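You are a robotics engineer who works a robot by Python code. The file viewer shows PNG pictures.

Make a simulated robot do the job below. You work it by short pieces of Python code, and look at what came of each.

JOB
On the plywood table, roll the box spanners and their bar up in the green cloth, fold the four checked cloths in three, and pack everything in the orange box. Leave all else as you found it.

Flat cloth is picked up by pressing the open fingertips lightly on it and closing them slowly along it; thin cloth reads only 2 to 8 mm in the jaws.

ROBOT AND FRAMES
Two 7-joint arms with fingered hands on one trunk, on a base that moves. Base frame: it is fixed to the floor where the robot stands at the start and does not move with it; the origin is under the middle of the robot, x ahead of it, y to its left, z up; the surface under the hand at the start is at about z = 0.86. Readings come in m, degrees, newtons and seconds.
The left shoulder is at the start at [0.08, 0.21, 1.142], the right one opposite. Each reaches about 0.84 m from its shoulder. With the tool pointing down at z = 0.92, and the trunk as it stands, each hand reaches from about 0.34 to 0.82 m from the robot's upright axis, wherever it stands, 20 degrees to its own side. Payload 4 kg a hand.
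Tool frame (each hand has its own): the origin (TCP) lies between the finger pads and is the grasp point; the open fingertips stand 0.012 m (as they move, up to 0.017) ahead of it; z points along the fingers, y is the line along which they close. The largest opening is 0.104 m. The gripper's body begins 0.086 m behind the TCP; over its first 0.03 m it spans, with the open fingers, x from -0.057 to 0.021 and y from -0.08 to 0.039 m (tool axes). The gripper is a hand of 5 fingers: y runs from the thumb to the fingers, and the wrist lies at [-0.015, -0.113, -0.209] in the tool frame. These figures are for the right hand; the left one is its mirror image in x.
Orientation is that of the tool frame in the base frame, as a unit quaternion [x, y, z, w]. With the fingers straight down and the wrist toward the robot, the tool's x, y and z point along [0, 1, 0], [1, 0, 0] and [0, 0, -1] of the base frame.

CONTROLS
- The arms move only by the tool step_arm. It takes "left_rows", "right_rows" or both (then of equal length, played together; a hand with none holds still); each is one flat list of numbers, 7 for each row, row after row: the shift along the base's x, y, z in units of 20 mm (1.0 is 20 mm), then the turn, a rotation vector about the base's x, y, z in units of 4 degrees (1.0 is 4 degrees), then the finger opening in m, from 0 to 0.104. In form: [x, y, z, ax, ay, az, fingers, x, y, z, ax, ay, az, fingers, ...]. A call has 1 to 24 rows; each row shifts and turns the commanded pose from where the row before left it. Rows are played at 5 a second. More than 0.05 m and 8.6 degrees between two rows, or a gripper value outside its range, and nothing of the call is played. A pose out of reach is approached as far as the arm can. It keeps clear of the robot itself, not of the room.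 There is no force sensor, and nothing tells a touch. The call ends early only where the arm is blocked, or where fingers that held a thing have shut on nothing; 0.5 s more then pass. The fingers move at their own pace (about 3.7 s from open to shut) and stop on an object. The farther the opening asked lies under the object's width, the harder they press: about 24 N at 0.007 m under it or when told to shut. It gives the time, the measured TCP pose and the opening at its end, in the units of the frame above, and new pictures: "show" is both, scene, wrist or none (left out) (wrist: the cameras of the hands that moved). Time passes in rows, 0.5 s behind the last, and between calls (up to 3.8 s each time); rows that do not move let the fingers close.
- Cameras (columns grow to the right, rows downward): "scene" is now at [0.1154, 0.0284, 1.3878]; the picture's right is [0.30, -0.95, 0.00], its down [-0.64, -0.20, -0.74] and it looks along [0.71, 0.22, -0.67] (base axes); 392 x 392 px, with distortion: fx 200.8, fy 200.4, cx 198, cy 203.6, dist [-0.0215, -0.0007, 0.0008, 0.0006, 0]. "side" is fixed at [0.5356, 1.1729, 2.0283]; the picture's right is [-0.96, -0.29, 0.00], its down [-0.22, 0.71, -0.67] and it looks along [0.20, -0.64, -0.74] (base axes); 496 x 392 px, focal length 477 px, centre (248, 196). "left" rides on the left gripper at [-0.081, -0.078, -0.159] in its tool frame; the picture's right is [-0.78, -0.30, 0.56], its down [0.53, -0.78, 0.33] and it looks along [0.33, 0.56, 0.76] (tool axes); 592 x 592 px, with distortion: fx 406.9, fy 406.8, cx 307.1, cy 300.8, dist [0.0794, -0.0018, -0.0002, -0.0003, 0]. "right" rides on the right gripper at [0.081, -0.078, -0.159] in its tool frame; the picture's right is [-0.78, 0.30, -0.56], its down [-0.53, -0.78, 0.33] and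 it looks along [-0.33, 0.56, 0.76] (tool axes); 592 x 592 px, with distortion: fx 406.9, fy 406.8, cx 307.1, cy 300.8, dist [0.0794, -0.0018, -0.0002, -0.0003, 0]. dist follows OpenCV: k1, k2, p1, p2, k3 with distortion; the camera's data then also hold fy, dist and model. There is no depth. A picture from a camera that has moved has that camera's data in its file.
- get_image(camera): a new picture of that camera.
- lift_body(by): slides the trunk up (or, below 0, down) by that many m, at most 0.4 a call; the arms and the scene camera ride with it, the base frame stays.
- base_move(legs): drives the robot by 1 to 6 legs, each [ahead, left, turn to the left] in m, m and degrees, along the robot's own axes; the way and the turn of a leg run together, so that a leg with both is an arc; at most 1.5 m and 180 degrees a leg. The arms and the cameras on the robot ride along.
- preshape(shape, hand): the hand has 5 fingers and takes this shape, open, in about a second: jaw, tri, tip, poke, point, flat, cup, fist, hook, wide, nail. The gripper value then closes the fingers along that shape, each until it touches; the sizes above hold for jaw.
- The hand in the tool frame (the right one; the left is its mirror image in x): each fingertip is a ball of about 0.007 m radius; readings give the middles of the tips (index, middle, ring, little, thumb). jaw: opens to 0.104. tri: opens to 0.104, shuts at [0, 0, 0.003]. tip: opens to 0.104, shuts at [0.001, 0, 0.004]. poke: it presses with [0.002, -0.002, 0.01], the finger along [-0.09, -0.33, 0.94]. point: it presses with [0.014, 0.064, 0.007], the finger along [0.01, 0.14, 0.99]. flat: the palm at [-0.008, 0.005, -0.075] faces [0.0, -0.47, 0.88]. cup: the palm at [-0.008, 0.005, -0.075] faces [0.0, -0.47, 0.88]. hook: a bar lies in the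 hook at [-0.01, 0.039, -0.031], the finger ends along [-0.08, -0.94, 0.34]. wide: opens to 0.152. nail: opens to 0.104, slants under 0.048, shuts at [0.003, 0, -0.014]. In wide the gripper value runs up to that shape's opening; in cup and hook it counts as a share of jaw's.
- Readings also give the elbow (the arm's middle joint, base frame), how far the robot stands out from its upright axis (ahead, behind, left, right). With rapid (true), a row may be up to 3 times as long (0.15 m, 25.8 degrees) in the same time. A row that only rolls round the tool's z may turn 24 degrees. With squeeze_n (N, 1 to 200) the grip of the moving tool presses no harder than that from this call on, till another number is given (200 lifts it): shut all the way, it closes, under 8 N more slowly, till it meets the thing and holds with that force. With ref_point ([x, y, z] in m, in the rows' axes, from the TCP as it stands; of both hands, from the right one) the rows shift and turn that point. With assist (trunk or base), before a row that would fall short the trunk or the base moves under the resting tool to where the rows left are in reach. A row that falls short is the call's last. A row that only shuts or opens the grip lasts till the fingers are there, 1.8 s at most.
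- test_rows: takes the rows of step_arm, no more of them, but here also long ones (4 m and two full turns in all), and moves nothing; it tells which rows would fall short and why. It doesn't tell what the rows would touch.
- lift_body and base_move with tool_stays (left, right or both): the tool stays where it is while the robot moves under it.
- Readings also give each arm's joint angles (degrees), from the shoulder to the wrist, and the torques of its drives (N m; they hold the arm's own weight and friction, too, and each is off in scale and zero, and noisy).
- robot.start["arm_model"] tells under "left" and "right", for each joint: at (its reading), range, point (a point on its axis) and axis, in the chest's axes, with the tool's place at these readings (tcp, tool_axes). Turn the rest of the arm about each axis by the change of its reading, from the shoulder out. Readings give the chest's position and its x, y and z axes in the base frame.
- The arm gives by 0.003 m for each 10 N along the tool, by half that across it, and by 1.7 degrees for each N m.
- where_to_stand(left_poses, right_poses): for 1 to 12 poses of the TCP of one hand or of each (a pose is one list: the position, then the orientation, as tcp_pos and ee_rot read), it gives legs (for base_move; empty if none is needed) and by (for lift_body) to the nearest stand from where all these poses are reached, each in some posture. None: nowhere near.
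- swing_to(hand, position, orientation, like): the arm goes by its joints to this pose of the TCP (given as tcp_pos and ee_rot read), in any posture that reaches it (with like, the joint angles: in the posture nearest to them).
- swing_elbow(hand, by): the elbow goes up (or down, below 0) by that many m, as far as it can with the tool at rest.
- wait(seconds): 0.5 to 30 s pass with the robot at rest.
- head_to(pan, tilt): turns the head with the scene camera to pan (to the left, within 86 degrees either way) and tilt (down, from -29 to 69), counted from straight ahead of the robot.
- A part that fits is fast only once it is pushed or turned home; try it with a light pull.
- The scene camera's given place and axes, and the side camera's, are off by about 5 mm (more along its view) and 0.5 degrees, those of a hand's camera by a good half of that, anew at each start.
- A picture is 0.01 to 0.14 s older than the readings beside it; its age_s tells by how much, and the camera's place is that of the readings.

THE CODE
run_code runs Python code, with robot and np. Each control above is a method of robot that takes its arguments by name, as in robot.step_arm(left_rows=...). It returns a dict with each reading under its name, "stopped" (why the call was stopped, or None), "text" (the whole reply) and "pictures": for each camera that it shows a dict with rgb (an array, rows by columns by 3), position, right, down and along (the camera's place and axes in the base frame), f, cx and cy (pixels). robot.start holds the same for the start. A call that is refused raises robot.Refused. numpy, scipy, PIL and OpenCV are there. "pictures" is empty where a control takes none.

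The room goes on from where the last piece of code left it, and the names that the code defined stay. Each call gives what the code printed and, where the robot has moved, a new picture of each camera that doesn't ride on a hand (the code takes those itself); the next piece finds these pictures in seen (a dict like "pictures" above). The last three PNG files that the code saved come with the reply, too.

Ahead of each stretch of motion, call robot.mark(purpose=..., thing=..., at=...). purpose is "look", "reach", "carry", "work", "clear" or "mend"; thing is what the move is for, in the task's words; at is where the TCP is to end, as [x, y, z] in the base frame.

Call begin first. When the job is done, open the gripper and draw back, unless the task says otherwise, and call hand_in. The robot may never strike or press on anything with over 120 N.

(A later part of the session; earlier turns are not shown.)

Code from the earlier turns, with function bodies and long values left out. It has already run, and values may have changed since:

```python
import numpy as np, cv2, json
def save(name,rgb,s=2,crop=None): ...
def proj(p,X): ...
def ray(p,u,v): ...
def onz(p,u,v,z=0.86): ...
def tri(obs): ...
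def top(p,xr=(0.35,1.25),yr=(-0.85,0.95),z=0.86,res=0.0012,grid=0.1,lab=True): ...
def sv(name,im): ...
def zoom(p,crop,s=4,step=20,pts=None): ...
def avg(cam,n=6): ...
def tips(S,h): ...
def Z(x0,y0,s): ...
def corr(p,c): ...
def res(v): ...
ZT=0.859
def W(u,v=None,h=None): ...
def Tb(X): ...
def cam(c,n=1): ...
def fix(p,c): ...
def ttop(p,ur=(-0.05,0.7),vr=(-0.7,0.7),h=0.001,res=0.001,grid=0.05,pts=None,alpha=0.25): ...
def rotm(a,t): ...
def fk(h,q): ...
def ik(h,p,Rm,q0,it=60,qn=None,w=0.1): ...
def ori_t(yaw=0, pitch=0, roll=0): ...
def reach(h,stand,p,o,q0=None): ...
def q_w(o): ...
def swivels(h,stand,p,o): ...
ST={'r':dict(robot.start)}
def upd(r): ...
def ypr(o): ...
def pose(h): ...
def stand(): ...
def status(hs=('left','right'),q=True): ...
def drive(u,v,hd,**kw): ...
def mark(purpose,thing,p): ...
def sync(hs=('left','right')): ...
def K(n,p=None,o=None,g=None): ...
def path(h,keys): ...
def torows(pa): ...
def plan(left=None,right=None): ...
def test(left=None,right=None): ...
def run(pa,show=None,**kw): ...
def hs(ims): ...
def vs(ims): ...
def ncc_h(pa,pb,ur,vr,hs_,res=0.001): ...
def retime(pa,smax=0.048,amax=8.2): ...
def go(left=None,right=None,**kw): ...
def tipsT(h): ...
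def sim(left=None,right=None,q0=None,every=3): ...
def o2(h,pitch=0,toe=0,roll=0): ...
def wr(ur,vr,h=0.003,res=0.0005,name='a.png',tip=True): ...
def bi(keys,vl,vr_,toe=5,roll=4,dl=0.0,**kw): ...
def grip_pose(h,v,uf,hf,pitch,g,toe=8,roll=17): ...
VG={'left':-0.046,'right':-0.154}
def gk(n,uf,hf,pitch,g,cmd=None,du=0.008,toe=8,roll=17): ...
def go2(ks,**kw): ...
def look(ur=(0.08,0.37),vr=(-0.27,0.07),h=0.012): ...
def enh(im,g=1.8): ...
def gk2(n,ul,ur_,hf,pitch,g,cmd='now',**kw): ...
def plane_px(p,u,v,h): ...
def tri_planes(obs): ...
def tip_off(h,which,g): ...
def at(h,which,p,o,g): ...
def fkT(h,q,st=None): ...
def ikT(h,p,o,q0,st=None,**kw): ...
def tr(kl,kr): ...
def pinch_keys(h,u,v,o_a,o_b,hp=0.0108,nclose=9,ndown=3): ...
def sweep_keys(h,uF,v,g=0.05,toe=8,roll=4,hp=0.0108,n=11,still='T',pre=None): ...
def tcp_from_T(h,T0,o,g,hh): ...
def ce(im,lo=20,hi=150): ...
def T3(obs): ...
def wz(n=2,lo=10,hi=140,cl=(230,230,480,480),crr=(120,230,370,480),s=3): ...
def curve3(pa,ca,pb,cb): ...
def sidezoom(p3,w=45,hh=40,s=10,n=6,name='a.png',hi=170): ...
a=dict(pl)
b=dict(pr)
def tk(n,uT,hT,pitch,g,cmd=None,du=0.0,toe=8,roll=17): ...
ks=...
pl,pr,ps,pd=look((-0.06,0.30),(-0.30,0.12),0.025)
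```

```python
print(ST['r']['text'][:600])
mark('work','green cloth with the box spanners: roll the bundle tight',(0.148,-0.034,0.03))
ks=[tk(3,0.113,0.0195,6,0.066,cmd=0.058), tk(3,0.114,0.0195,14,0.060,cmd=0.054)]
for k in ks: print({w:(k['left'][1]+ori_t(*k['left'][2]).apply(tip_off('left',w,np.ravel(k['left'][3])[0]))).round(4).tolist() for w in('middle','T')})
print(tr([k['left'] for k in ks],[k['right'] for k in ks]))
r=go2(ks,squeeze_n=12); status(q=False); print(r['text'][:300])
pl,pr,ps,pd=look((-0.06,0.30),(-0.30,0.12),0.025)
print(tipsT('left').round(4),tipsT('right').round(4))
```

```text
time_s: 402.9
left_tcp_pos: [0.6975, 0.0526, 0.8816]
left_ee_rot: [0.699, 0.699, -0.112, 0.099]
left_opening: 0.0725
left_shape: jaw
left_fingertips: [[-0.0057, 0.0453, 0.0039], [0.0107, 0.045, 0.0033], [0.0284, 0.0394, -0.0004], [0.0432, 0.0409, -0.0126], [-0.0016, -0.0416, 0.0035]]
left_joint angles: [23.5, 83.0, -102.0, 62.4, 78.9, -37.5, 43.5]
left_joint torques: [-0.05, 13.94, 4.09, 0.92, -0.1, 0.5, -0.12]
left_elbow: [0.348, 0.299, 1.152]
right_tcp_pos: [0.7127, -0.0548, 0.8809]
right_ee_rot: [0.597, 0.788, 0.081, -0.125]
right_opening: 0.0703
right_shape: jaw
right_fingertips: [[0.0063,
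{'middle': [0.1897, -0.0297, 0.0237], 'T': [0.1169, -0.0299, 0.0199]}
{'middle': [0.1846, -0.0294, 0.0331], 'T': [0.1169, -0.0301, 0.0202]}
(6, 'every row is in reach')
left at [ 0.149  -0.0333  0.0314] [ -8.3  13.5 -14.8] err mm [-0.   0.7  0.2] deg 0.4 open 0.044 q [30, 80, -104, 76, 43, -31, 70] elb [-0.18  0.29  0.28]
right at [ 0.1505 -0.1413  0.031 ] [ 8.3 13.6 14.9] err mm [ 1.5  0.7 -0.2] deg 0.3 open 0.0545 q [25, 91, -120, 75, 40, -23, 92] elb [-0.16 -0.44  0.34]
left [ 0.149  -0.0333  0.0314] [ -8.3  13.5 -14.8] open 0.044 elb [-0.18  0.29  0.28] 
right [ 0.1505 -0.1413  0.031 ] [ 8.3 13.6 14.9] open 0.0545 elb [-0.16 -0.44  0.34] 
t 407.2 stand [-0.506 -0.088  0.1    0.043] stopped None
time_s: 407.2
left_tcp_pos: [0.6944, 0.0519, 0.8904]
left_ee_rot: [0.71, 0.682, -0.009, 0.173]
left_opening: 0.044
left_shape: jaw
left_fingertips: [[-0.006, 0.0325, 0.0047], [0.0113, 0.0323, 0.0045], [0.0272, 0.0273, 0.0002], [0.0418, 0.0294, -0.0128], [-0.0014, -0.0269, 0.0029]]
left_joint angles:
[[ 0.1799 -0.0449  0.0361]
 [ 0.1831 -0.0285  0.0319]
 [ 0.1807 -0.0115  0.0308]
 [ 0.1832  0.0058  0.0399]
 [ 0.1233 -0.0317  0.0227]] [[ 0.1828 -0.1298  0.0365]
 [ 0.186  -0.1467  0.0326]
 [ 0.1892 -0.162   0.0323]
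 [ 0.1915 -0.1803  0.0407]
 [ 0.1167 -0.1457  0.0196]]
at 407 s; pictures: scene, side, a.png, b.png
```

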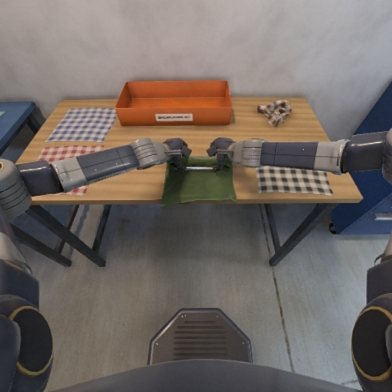

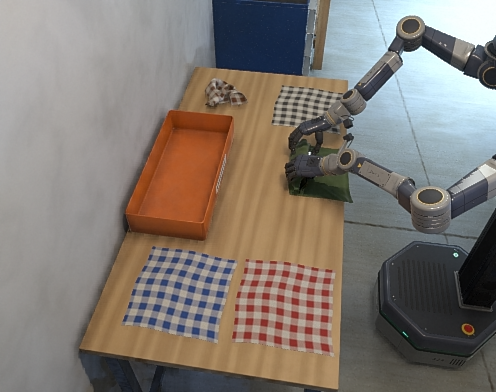

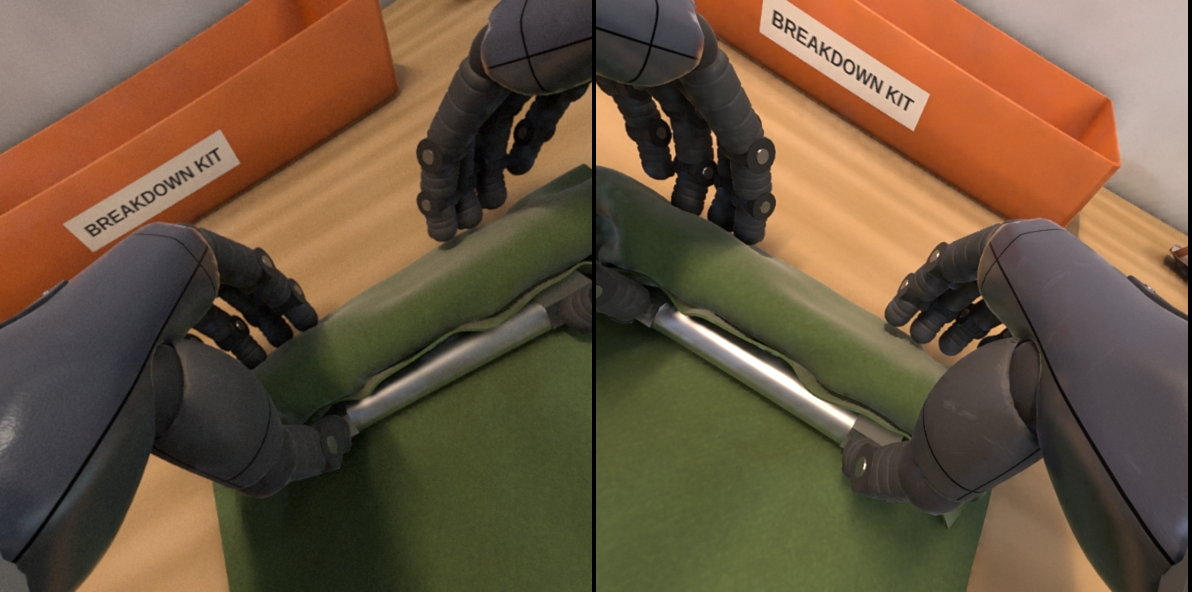

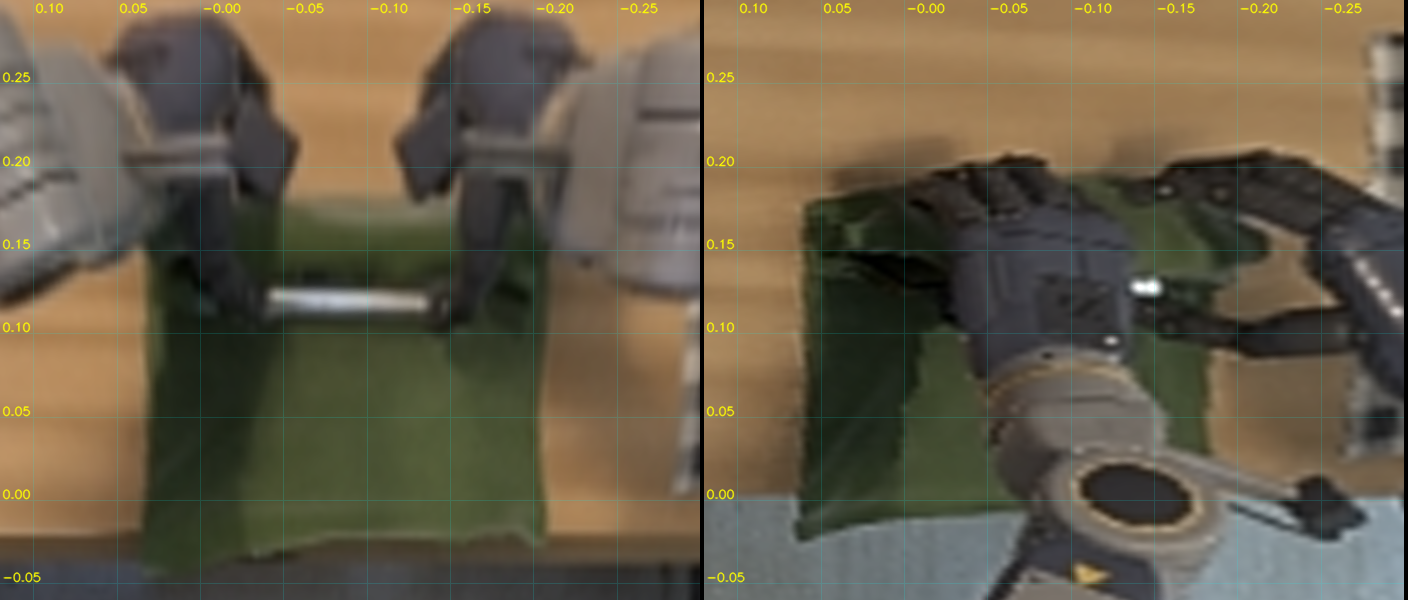

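```python
mark('work','green cloth with the box spanners: slide the near edge over the table edge',(0.138,-0.034,0.02))
ks=[tk(3,0.114,0.0195,10,0.074,cmd=0.074), tk(3,0.114,0.019,-0.5,0.074,cmd=0.074), tk(3,0.109,0.019,-1,0.066,cmd=0.064), tk(3,0.100,0.019,-1,0.066,cmd=0.064)]
for k in ks: print({w:(k['left'][1]+ori_t(*k['left'][2]).apply(tip_off('left',w,np.ravel(k['left'][3])[0]))).round(4).tolist() for w in('middle','T')})
print(tr([k['left'] for k in ks],[k['right'] for k in ks]))
r=go2(ks,squeeze_n=10); status(q=False)
pl,pr,ps,pd=look((-0.06,0.30),(-0.30,0.12),0.003)
print(tipsT('left').round(4),tipsT('right').round(4))
```

```text
{'middle': [0.2019, -0.0308, 0.0311], 'T': [0.114, -0.0287, 0.0195]}
{'middle': [0.2025, -0.0308, 0.0143], 'T': [0.114, -0.0287, 0.019]}
{'middle': [0.1886, -0.0301, 0.0137], 'T': [0.11, -0.0294, 0.019]}
{'middle': [0.1796, -0.0301, 0.0137], 'T': [0.101, -0.0294, 0.019]}
(12, 'every row is in reach')
left at [ 0.1398 -0.0341  0.0214] [ -8.1  -0.8 -17.2] err mm [-0.  -0.1  0.2] deg 0.3 open 0.0665 q [24, 86, -108, 66, 79, -34, 49] elb [-0.16  0.26  0.31]
right at [ 0.1413 -0.1417  0.0203] [ 8.  -1.4 17.1] err mm [ 1.5  0.3 -0.9] deg 0.4 open 0.0633 q [19, 96, -126, 66, 98, -23, 49] elb [-0.15 -0.41  0.37]
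left [ 0.1398 -0.0341  0.0214] [ -8.1  -0.8 -17.2] open 0.0665 elb [-0.16  0.26  0.31] 
right [ 0.1413 -0.1417  0.0203] [ 8.  -1.4 17.1] open 0.0633 elb [-0.15 -0.41  0.37] 
t 410.2 stand [-0.506 -0.088  0.1    0.046] stopped None
[[ 0.1783 -0.0464  0.0188]
 [ 0.1812 -0.0308  0.0134]
 [ 0.1828 -0.0131  0.0125]
 [ 0.1869  0.0033  0.0202]
 [ 0.0998 -0.0299  0.0193]] [[ 0.1794 -0.1294  0.0171]
 [ 0.1823 -0.1461  0.012 ]
 [ 0.1828 -0.1622  0.0116]
 [ 0.187  -0.1794  0.0183]
 [ 0.1004 -0.1466  0.0193]]
at 410 s; pictures: scene, side, a.png, b.png
```

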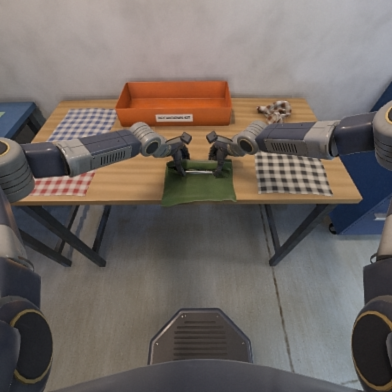

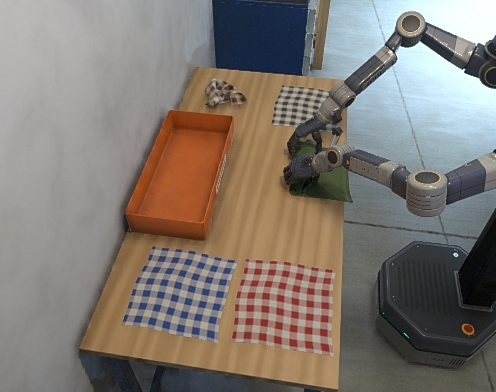

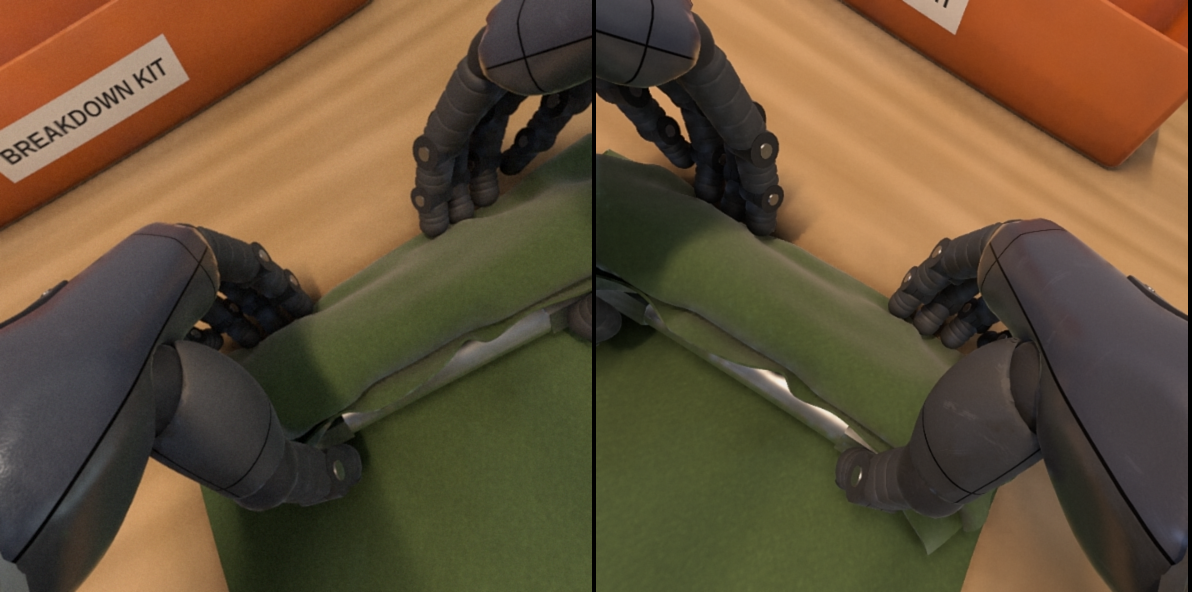

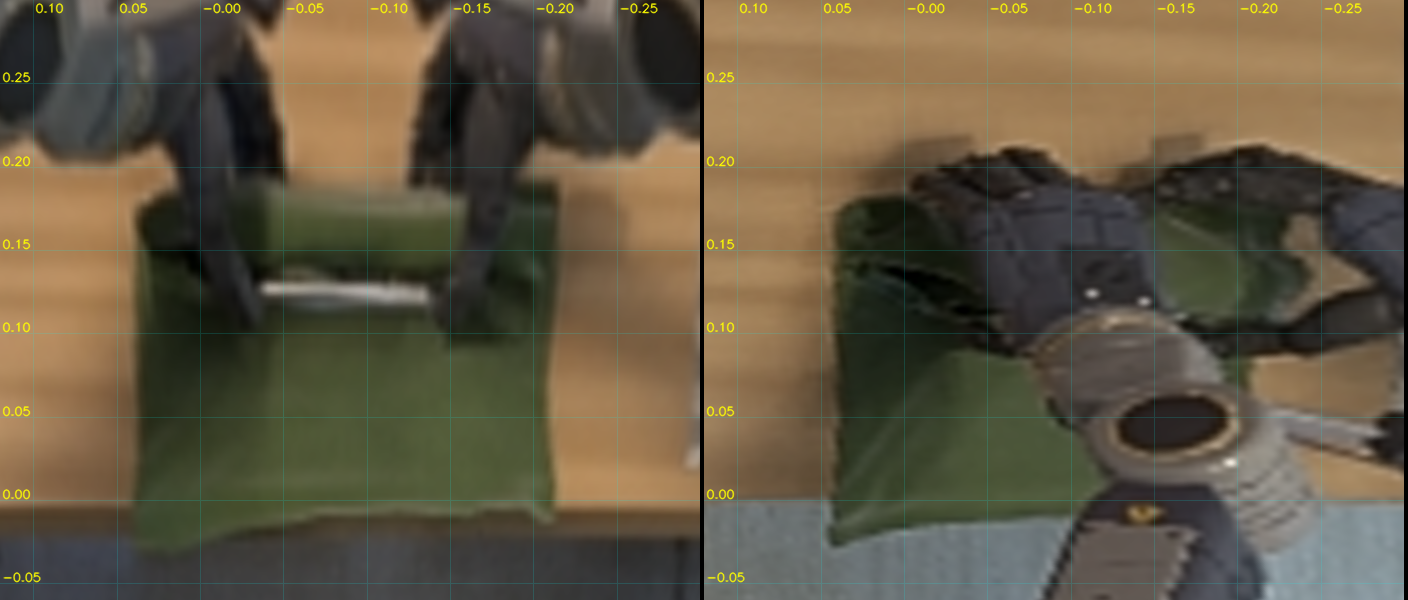

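```python
VN={'left':0.014,'right':-0.187}; ON={'left':(-12,39,0),'right':(12,39,0)}
def fk_(n,uF,hF,g,cmd='now',pitch=39,du=0.0):
    out={}
    for h in VN:
        o=(ON[h][0],pitch,0); p=at(h,'F',(uF+(du if h=='left' else 0),VN[h],hF),o,g)
        out[h]=K(n,p,o,g if cmd=='now' else ((g,) if cmd is None else cmd))
    return out
k0=[tk(2,0.094,0.020,-1,0.08,cmd=0.08), tk(2,0.090,0.058,2,0.08,cmd=0.08)]
k1=[fk_(6,0.032,0.075,0.076), fk_(3,0.024,0.016,0.076)]
print(tr([k['left'] for k in k0+k1],[k['right'] for k in k0+k1]))
mark('clear','green cloth with the box spanners',(0.137,-0.034,0.06))
r=go2(k0)
mark('reach','green cloth: near corners',k1[-1]['left'][1])
r=go2(k1); status(q=False)
pl,pr,ps,pd=look((-0.06,0.30),(-0.30,0.12),0.003)
print(tipsT('left').round(4),tipsT('right').round(4))
```

```text
(14, 'every row is in reach')
left at [ 0.1364 -0.0332  0.0623] [ -8.1   1.8 -16.8] err mm [-0.2  0.8 -0.2] deg 0.3 open 0.0805 q [27, 91, -107, 72, 78, -35, 53] elb [-0.17  0.27  0.34]
right at [ 0.1376 -0.1411  0.0625] [ 8.   1.5 16.6] err mm [1.1 0.9 0. ] deg 0.5 open 0.082 q [22, 102, -123, 72, 92, -24, 56] elb [-0.16 -0.42  0.4 ]
left at [-0.0132  0.0218 -0.0088] [-11.9  38.8  -0.2] err mm [-0.6  0.   0.6] deg 0.3 open 0.0762 q [61, 57, -131, 109, -44, -54, 105] elb [-0.32  0.36  0.17]
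right at [-0.0108 -0.1949 -0.0088] [12.1 38.6 -0. ] err mm [ 1.8 -0.2  0.6] deg 0.4 open 0.075 q [52, 64, -134, 109, -41, -63, 113] elb [-0.27 -0.53  0.21]
left [-0.0132  0.0218 -0.0088] [-11.9  38.8  -0.2] open 0.0762 elb [-0.32  0.36  0.17] 
right [-0.0108 -0.1949 -0.0088] [12.1 38.6 -0. ] open 0.075 elb [-0.27 -0.53  0.21] 
t 415.6 stand [-0.506 -0.088  0.1    0.043] stopped None
[[ 0.0222  0.0091  0.0167]
 [ 0.0259  0.0244  0.016 ]
 [ 0.0272  0.0413  0.0207]
 [ 0.0236  0.0579  0.0315]
 [-0.0466  0.0278 -0.0399]] [[ 0.0245 -0.1806  0.0159]
 [ 0.0282 -0.1974  0.0169]
 [ 0.03   -0.2137  0.0205]
 [ 0.0258 -0.2318  0.0309]
 [-0.0444 -0.2025 -0.0399]]
at 416 s; pictures: scene, side, a.png, b.png
```

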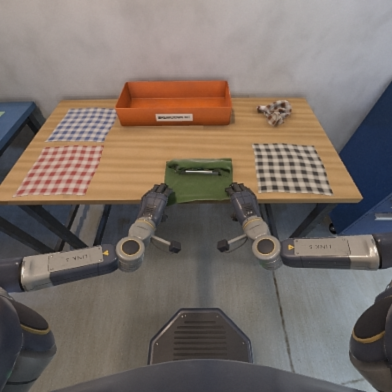

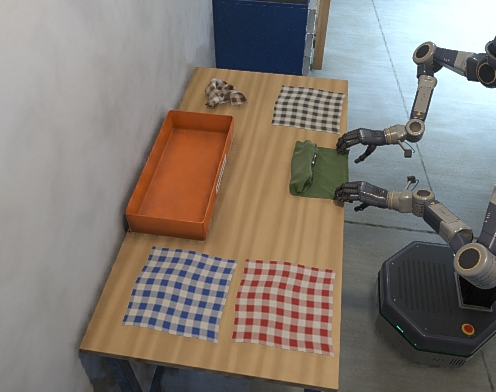

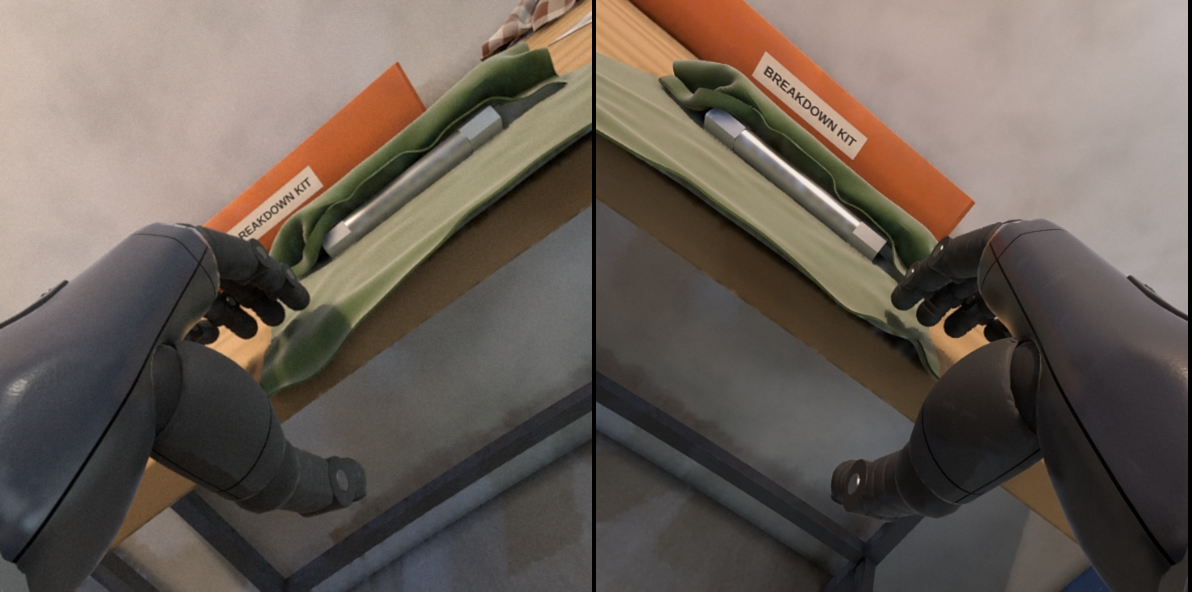

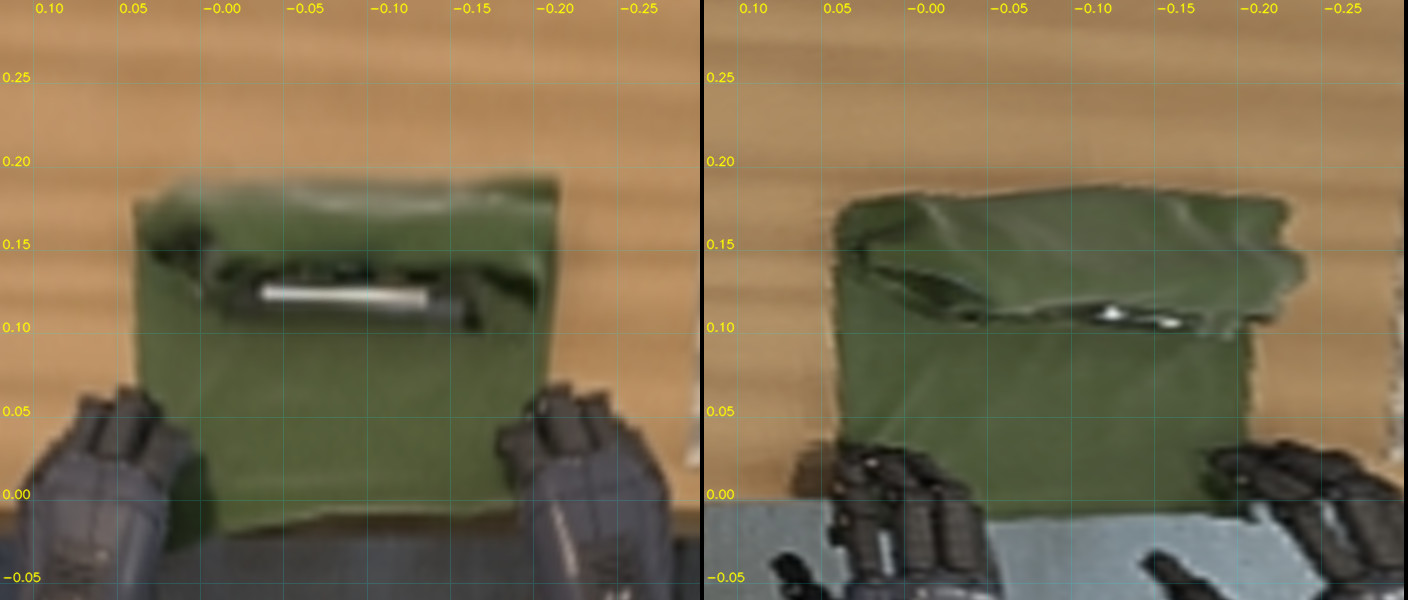

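```python
mark('work','green cloth: draw the near edge over the table edge',(-0.032,0.02,-0.02))
ks=[fk_(3,0.023,0.0055,0.076,du=-0.006), fk_(5,0.003,0.0055,0.074,cmd=0.076,du=0.002)]
r=go2(ks); status(q=False)
pl,pr,ps,pd=look((-0.06,0.30),(-0.30,0.12),0.003)
print(tipsT('left').round(4),tipsT('right').round(4))
```

```text
left at [-0.03    0.0217 -0.0171] [-11.7  39.4  -0.3] err mm [0.8 0.1 2.1] deg 0.4 open 0.0765 q [64, 55, -135, 109, -49, -56, 106] elb [-0.33  0.36  0.17]
right at [-0.0304 -0.1942 -0.0176] [12.  39.1 -0.1] err mm [2.4 0.4 1.6] deg 0.1 open 0.0757 q [54, 62, -138, 110, -45, -65, 114] elb [-0.28 -0.53  0.2 ]
left [-0.03    0.0217 -0.0171] [-11.7  39.4  -0.3] open 0.0765 elb [-0.33  0.36  0.17] 
right [-0.0304 -0.1942 -0.0176] [12.  39.1 -0.1] open 0.0757 elb [-0.28 -0.53  0.2 ] 
t 417.7 stand [-0.506 -0.088  0.1    0.043] stopped None
[[ 0.0059  0.0079  0.0092]
 [ 0.0088  0.0245  0.0081]
 [ 0.01    0.0414  0.0127]
 [ 0.0062  0.058   0.0234]
 [-0.0632  0.0275 -0.0486]] [[ 0.0059 -0.18    0.0086]
 [ 0.0092 -0.1973  0.0082]
 [ 0.0101 -0.213   0.0121]
 [ 0.0058 -0.2311  0.0224]
 [-0.0638 -0.2017 -0.049 ]]
at 419 s; pictures: scene, side, a.png, b.png
```

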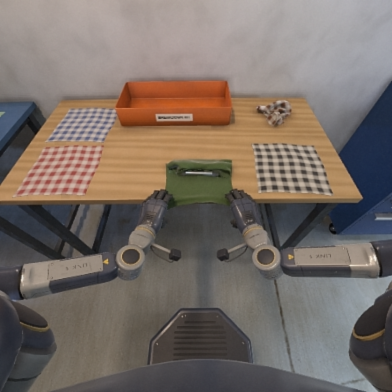

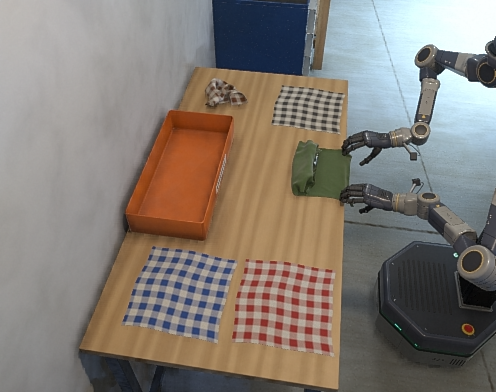

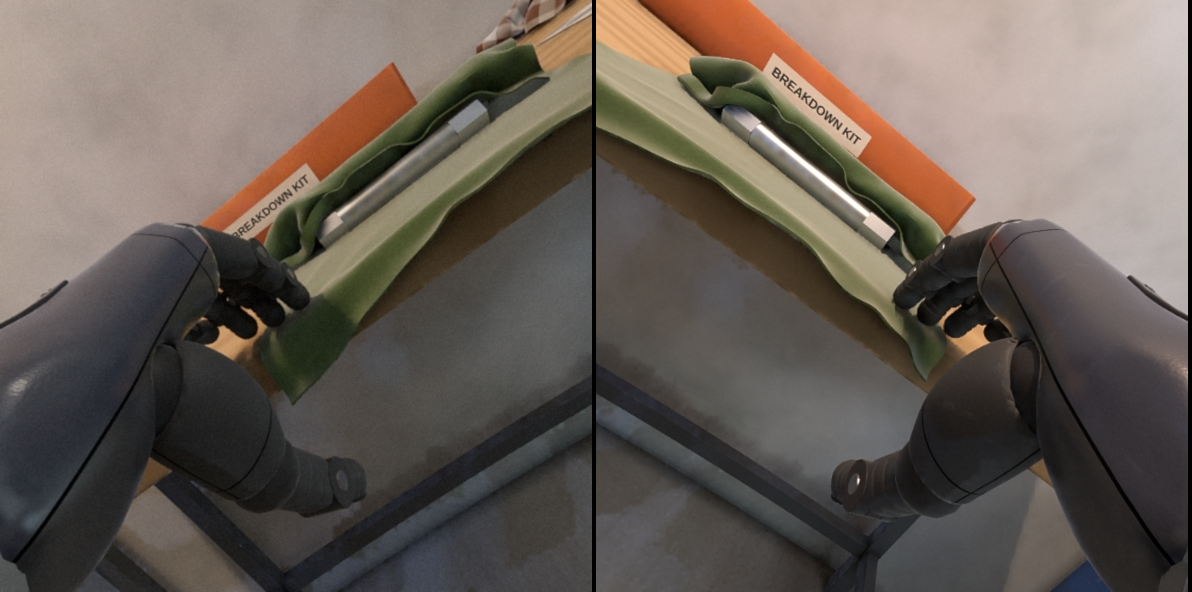

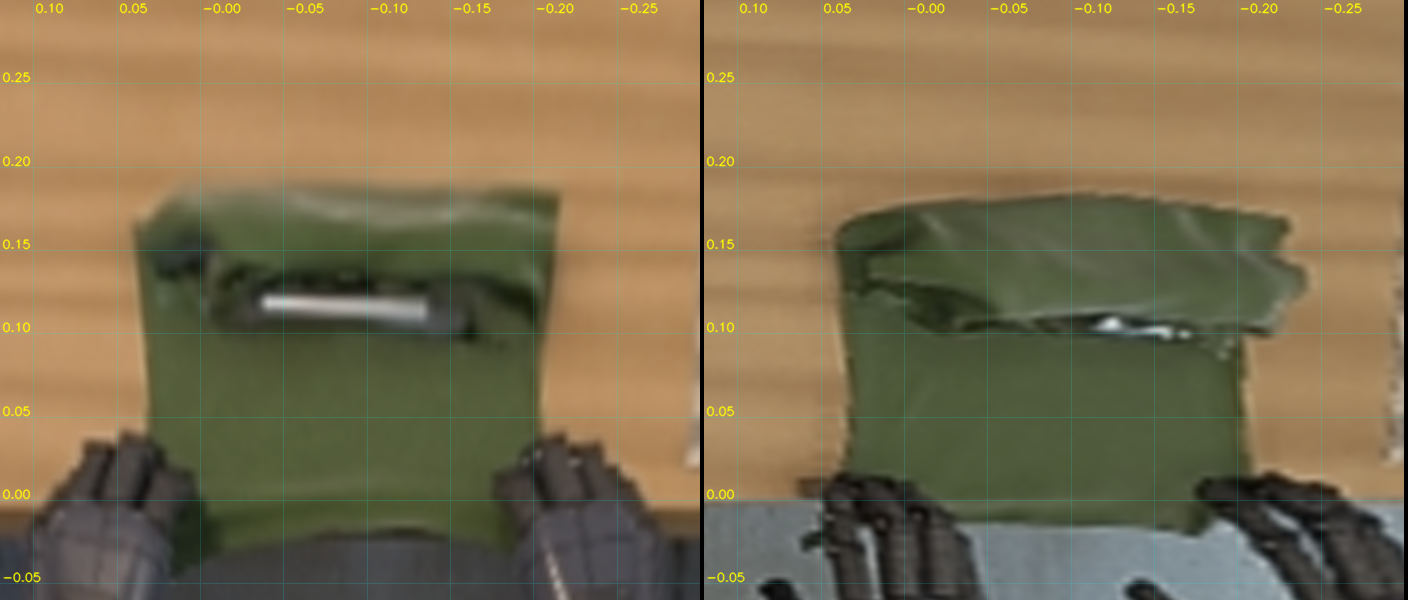

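```python
def onv(p,x,y,v):
    a=Tb(onz(p,x,y,ZT+0.0)); c=Tb(np.array(p['position'])); d=a-c
    if np.dot(W(a)-np.array(p['position']),p['along'])<0: d=-d
    return (c+d*(v-c[1])/d[1]).round(4)
pl,pr=cam('left',2),cam('right',2)
print('cam L',Tb(np.array(pl['position'])).round(3))
for x,y in ((294,404),(320,375),(345,348),(380,295)):
    print('L',(x,y),[onv(pl,x,y,v).tolist() for v in (0.035,0.015,-0.005)])
for x,y in ((330,378),(315,355),(298,332),(270,307)):
    print('R',(x,y),[onv(pr,x,y,v).tolist() for v in (-0.205,-0.19,-0.17)])
pd=sidezoom((0.0,-0.06,0.0),name='c.png',w=35,hh=45)
for pt in (50,55,60):
    k=fk_(3,0.003,0.0055,0.076,pitch=pt); print(pt,tr([k['left']],[k['right']]))
print([ (j['range']) for j in robot.start['arm_model']['right']['joints']] if 'joints' in robot.start['arm_model']['right'] else robot.start['arm_model']['right'])
```

```text
cam L [-0.202 -0.025  0.056]
L (294, 404) [[-0.0322, 0.035, -0.0221], [-0.0891, 0.015, 0.0041], [-0.1461, -0.005, 0.0303]]
L (320, 375) [[0.0434, 0.035, -0.051], [-0.0388, 0.015, -0.0152], [-0.121, -0.005, 0.0207]]
L (345, 348) [[0.2127, 0.035, -0.1166], [0.0739, 0.015, -0.0588], [-0.065, -0.005, -0.001]]
L (380, 295) [[-4.815, 0.035, 1.6954], [-3.2722, 0.015, 1.1471], [-1.7293, -0.005, 0.5988]]
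R (330, 378) [[-0.0406, -0.205, -0.0027], [-0.086, -0.19, 0.0146], [-0.1464, -0.17, 0.0376]]
R (315, 355) [[0.0051, -0.205, -0.0146], [-0.053, -0.19, 0.006], [-0.1305, -0.17, 0.0335]]
R (298, 332) [[0.0903, -0.205, -0.0381], [0.0083, -0.19, -0.0109], [-0.101, -0.17, 0.0253]]
R (270, 307) [[0.4303, -0.205, -0.1455], [0.2531, -0.19, -0.0883], [0.0168, -0.17, -0.0119]]
50 (3, 'every row is in reach')
55 (3, 'every row is in reach')
60 (4, 'every row is in reach')
{'at': [-64.9, 69.95, 43.06, 91.88, -59.1, -97.41, -5.24], 'range': [[-107.0, 107.0], [-66.0, 124.0], [-147.0, 147.0], [2.0, 147.0], [-164.0, 164.0], [-115.0, 115.0], [-172.0, 172.0]], 'point': [[0.0775, -0.2123, 0.0699], [0.0776, -0.2122, -0.0001], [0.1135, -0.1356, -0.0308], [0.1829, 0.0445, -0.116], [0.2426, 0.0187, -0.0426], [0.3873, -0.0001, 0.0999], [0.4295, 0.0, 0.0441]], 'axis': [[0.0021, 0.0019, -1.0], [0.9056, -0.4241, 0.0011], [0.3992, 0.8514, -0.3403], [0.5638, -0.5206, -0.6412], [0.7096, -0.092, 0.6986], [-0.0732, -0.9957, -0.0568], [0.6035, 0.0011, -0.7974]], 'slides': [False, False, False, False, False, False, False], 'tcp': [0.5012, 0.0152, -0.109], 'tool_axes': [[0.0003, 1.0, 0.0016], [1.0, -0.0003, 0.0021], [0.0021, 0.0016, -1.0]]}
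at 419 s; pictures: scene, side, c.png
```

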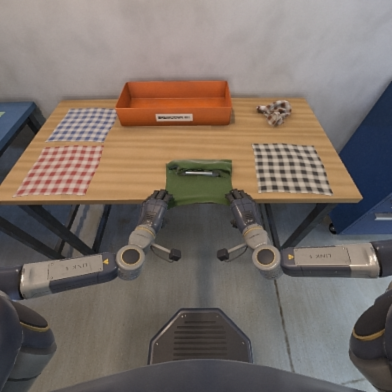

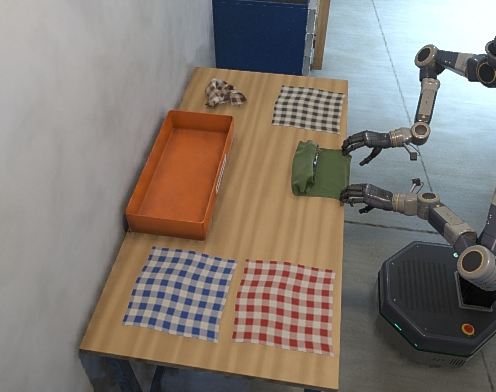

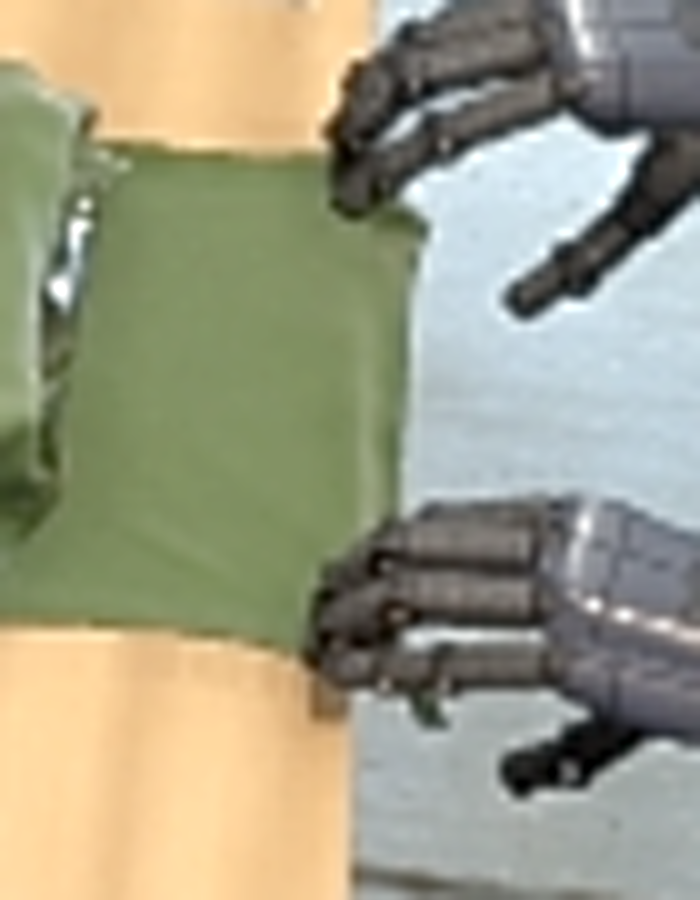

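```python
def tn(n,uT,hT,g,cmd=None,pitch=56,du=-0.0015,vv=None):
    out={}
    for h in VN:
        o=(ON[h][0],pitch,0); p=at(h,'T',(uT+(du if h=='right' else 0),(vv or VN)[h],hT),o,g)
        out[h]=K(n,p,o,g if cmd=='now' else ((g,) if cmd is None else cmd))
    return out
VT={'left':0.018,'right':-0.191}
mark('reach','green cloth: pinch the near corners',(-0.007,0.017,0.006))
ks=[fk_(2,0.004,0.014,0.070,cmd=None,pitch=46), tn(4,-0.016,-0.040,0.050,vv=VT), tn(2,-0.011,-0.033,0.042,vv=VT), tn(5,-0.011,-0.009,0.012,vv=VT), tn(3,-0.011,0.0,0.0,vv=VT), tn(2,-0.011,0.0,0.0,cmd='now',vv=VT)]
for k in ks: print({w:(k['left'][1]+ori_t(*k['left'][2]).apply(tip_off('left',w,np.ravel(k['left'][3])[0]))).round(4).tolist() for w in('middle','T')})
print(tr([k['left'] for k in ks],[k['right'] for k in ks]))
r=go2(ks[:3],squeeze_n=10); status(q=False)
pl,pr=wz(lo=10,hi=200,cl=(200,200,480,480),crr=(112,200,392,480))
print(tipsT('left').round(4),tipsT('right').round(4))
```

```text
{'middle': [0.0062, 0.0248, 0.0141], 'T': [-0.0536, 0.0263, -0.0459]}
{'middle': [0.0219, 0.0212, 0.0127], 'T': [-0.016, 0.018, -0.04]}
{'middle': [0.0225, 0.0221, 0.013], 'T': [-0.011, 0.018, -0.033]}
{'middle': [0.0061, 0.0256, 0.0122], 'T': [-0.011, 0.018, -0.009]}
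{'middle': [-0.0005, 0.027, 0.0112], 'T': [-0.011, 0.018, 0.0]}
{'middle': [-0.0005, 0.027, 0.0112], 'T': [-0.011, 0.018, 0.0]}
(18, 'every row is in reach')
left at [ 0.0018  0.016  -0.0083] [-12.1  56.1   0. ] err mm [-0.1  0.7 -0.2] deg 0.2 open 0.0415 q [62, 49, -135, 96, -75, -60, 124] elb [-0.33  0.34  0.14]
right at [ 0.0021 -0.1876 -0.0083] [11.9 55.8  0.1] err mm [ 1.7  0.6 -0.2] deg 0.2 open 0.042 q [51, 56, -139, 96, -66, -71, 127] elb [-0.27 -0.51  0.17]
left [ 0.0018  0.016  -0.0083] [-12.1  56.1   0. ] open 0.0415 elb [-0.33  0.34  0.14] 
right [ 0.0021 -0.1876 -0.0083] [11.9 55.8  0.1] open 0.042 elb [-0.27 -0.51  0.17] 
t 421.2 stand [-0.506 -0.088  0.1    0.043] stopped None
[[ 0.02    0.0057  0.0123]
 [ 0.0226  0.0228  0.0127]
 [ 0.0222  0.039   0.0154]
 [ 0.0177  0.0565  0.024 ]
 [-0.0113  0.0186 -0.0333]] [[ 0.0193 -0.1783  0.0128]
 [ 0.0234 -0.1942  0.0124]
 [ 0.0236 -0.2107  0.0152]
 [ 0.0177 -0.2278  0.0231]
 [-0.011  -0.1902 -0.0325]]
at 421 s; pictures: scene, side, a.png, b.png
```

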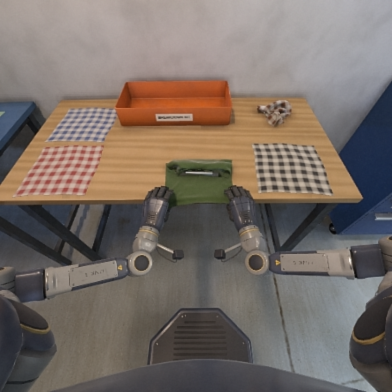

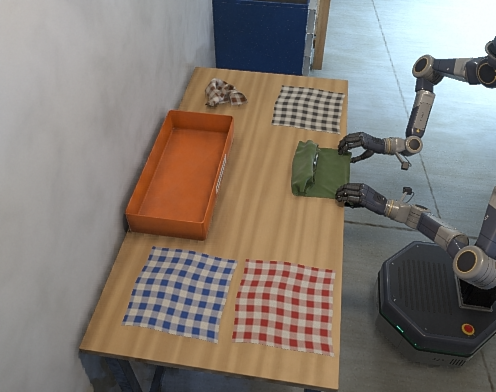

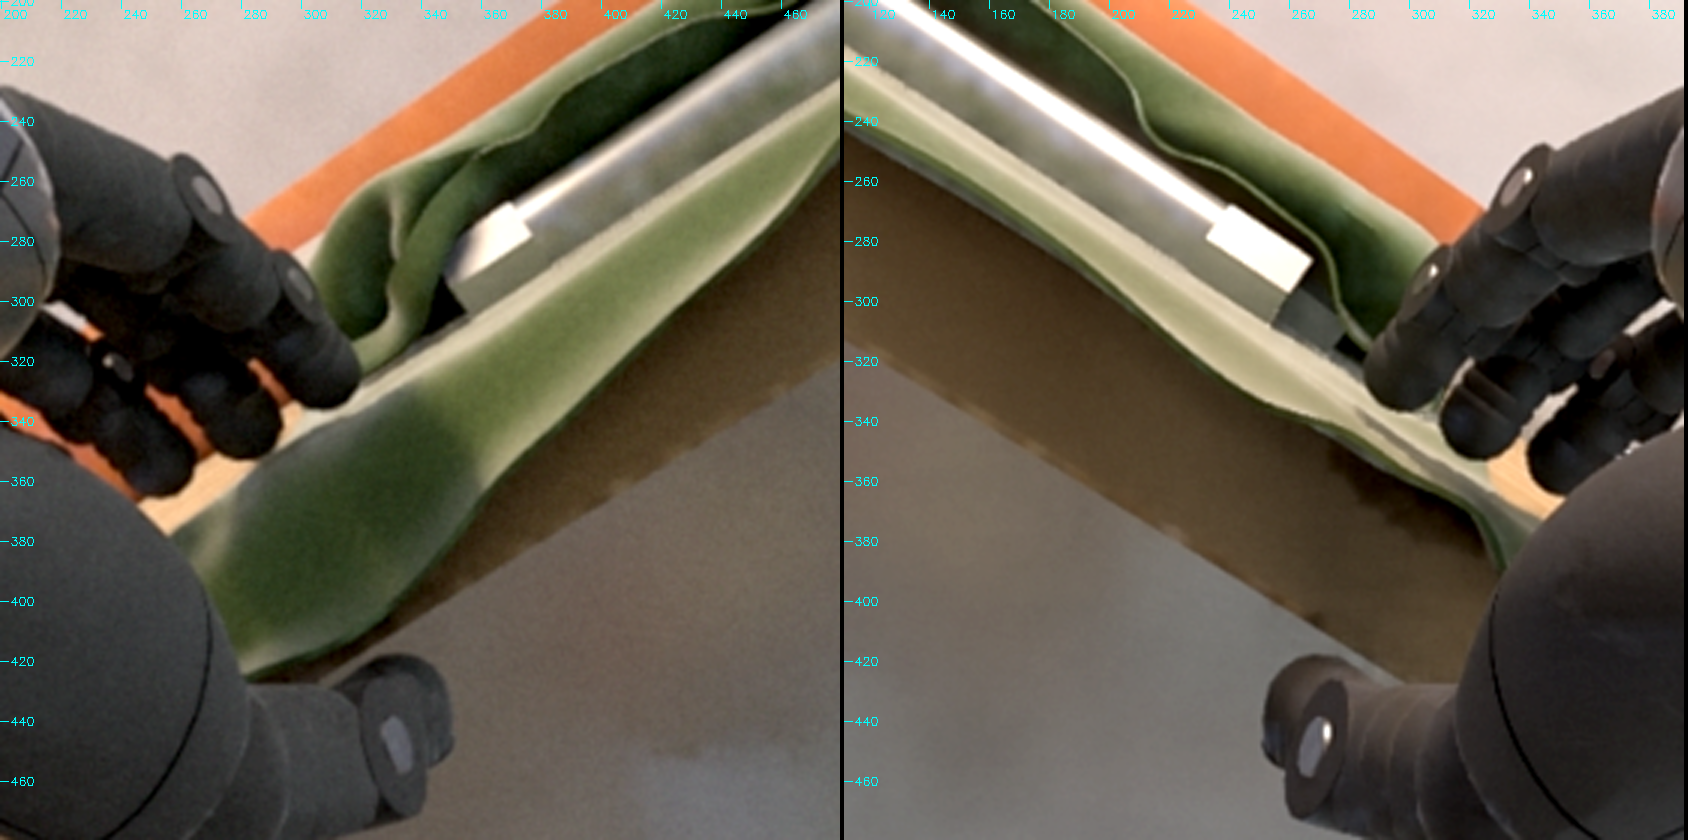

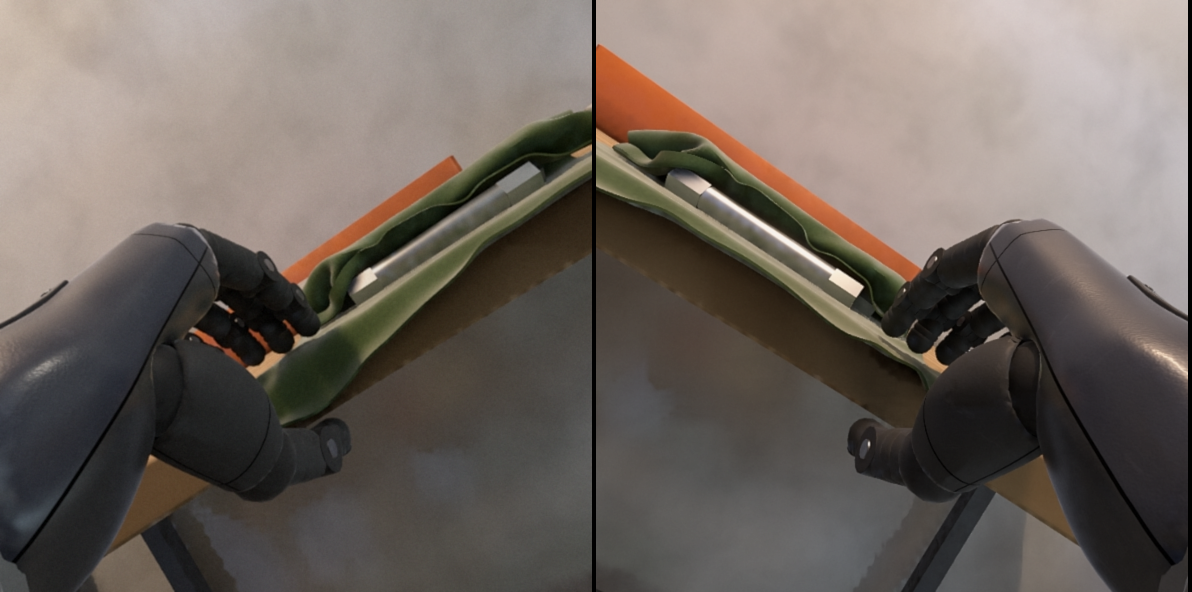

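```python
ks=[tn(5,-0.0105,-0.009,0.012,vv=VT,du=-0.0005), tn(3,-0.0105,0.001,0.0,vv=VT,du=0.0), tn(2,-0.010,0.004,0.0,cmd='now',vv=VT,du=0)]
r=go2(ks,squeeze_n=14); status(q=False)
pl,pr=wz(lo=10,hi=200,cl=(200,200,480,480),crr=(112,200,392,480))
print(tipsT('left').round(4),tipsT('right').round(4))
```

```text
left at [-0.009   0.0179  0.0117] [-12.1  56.1   0. ] err mm [-0.4  0.2  0.2] deg 0.2 open 0.0 q [64, 51, -136, 102, -73, -61, 121] elb [-0.33  0.34  0.15]
right at [-0.0074 -0.1902  0.0112] [12.  55.8  0. ] err mm [ 1.2  0.5 -0.3] deg 0.2 open 0.0 q [53, 58, -139, 102, -65, -72, 124] elb [-0.28 -0.52  0.18]
left [-0.009   0.0179  0.0117] [-12.1  56.1   0. ] open 0.0 elb [-0.33  0.34  0.15] 
right [-0.0074 -0.1902  0.0112] [12.  55.8  0. ] open 0.0 elb [-0.28 -0.52  0.18] 
t 423.7 stand [-0.506 -0.088  0.1    0.043] stopped None
[[-0.0053  0.0102  0.0117]
 [-0.0014  0.0274  0.01  ]
 [-0.0034  0.0438  0.0117]
 [-0.0084  0.0617  0.0207]
 [-0.0112  0.0183  0.0022]] [[-0.0039 -0.1831  0.0116]
 [-0.0003 -0.1991  0.0102]
 [-0.0012 -0.2163  0.0103]
 [-0.0067 -0.2331  0.0193]
 [-0.0086 -0.1917  0.0024]]
at 424 s; pictures: scene, side, a.png, b.png
```

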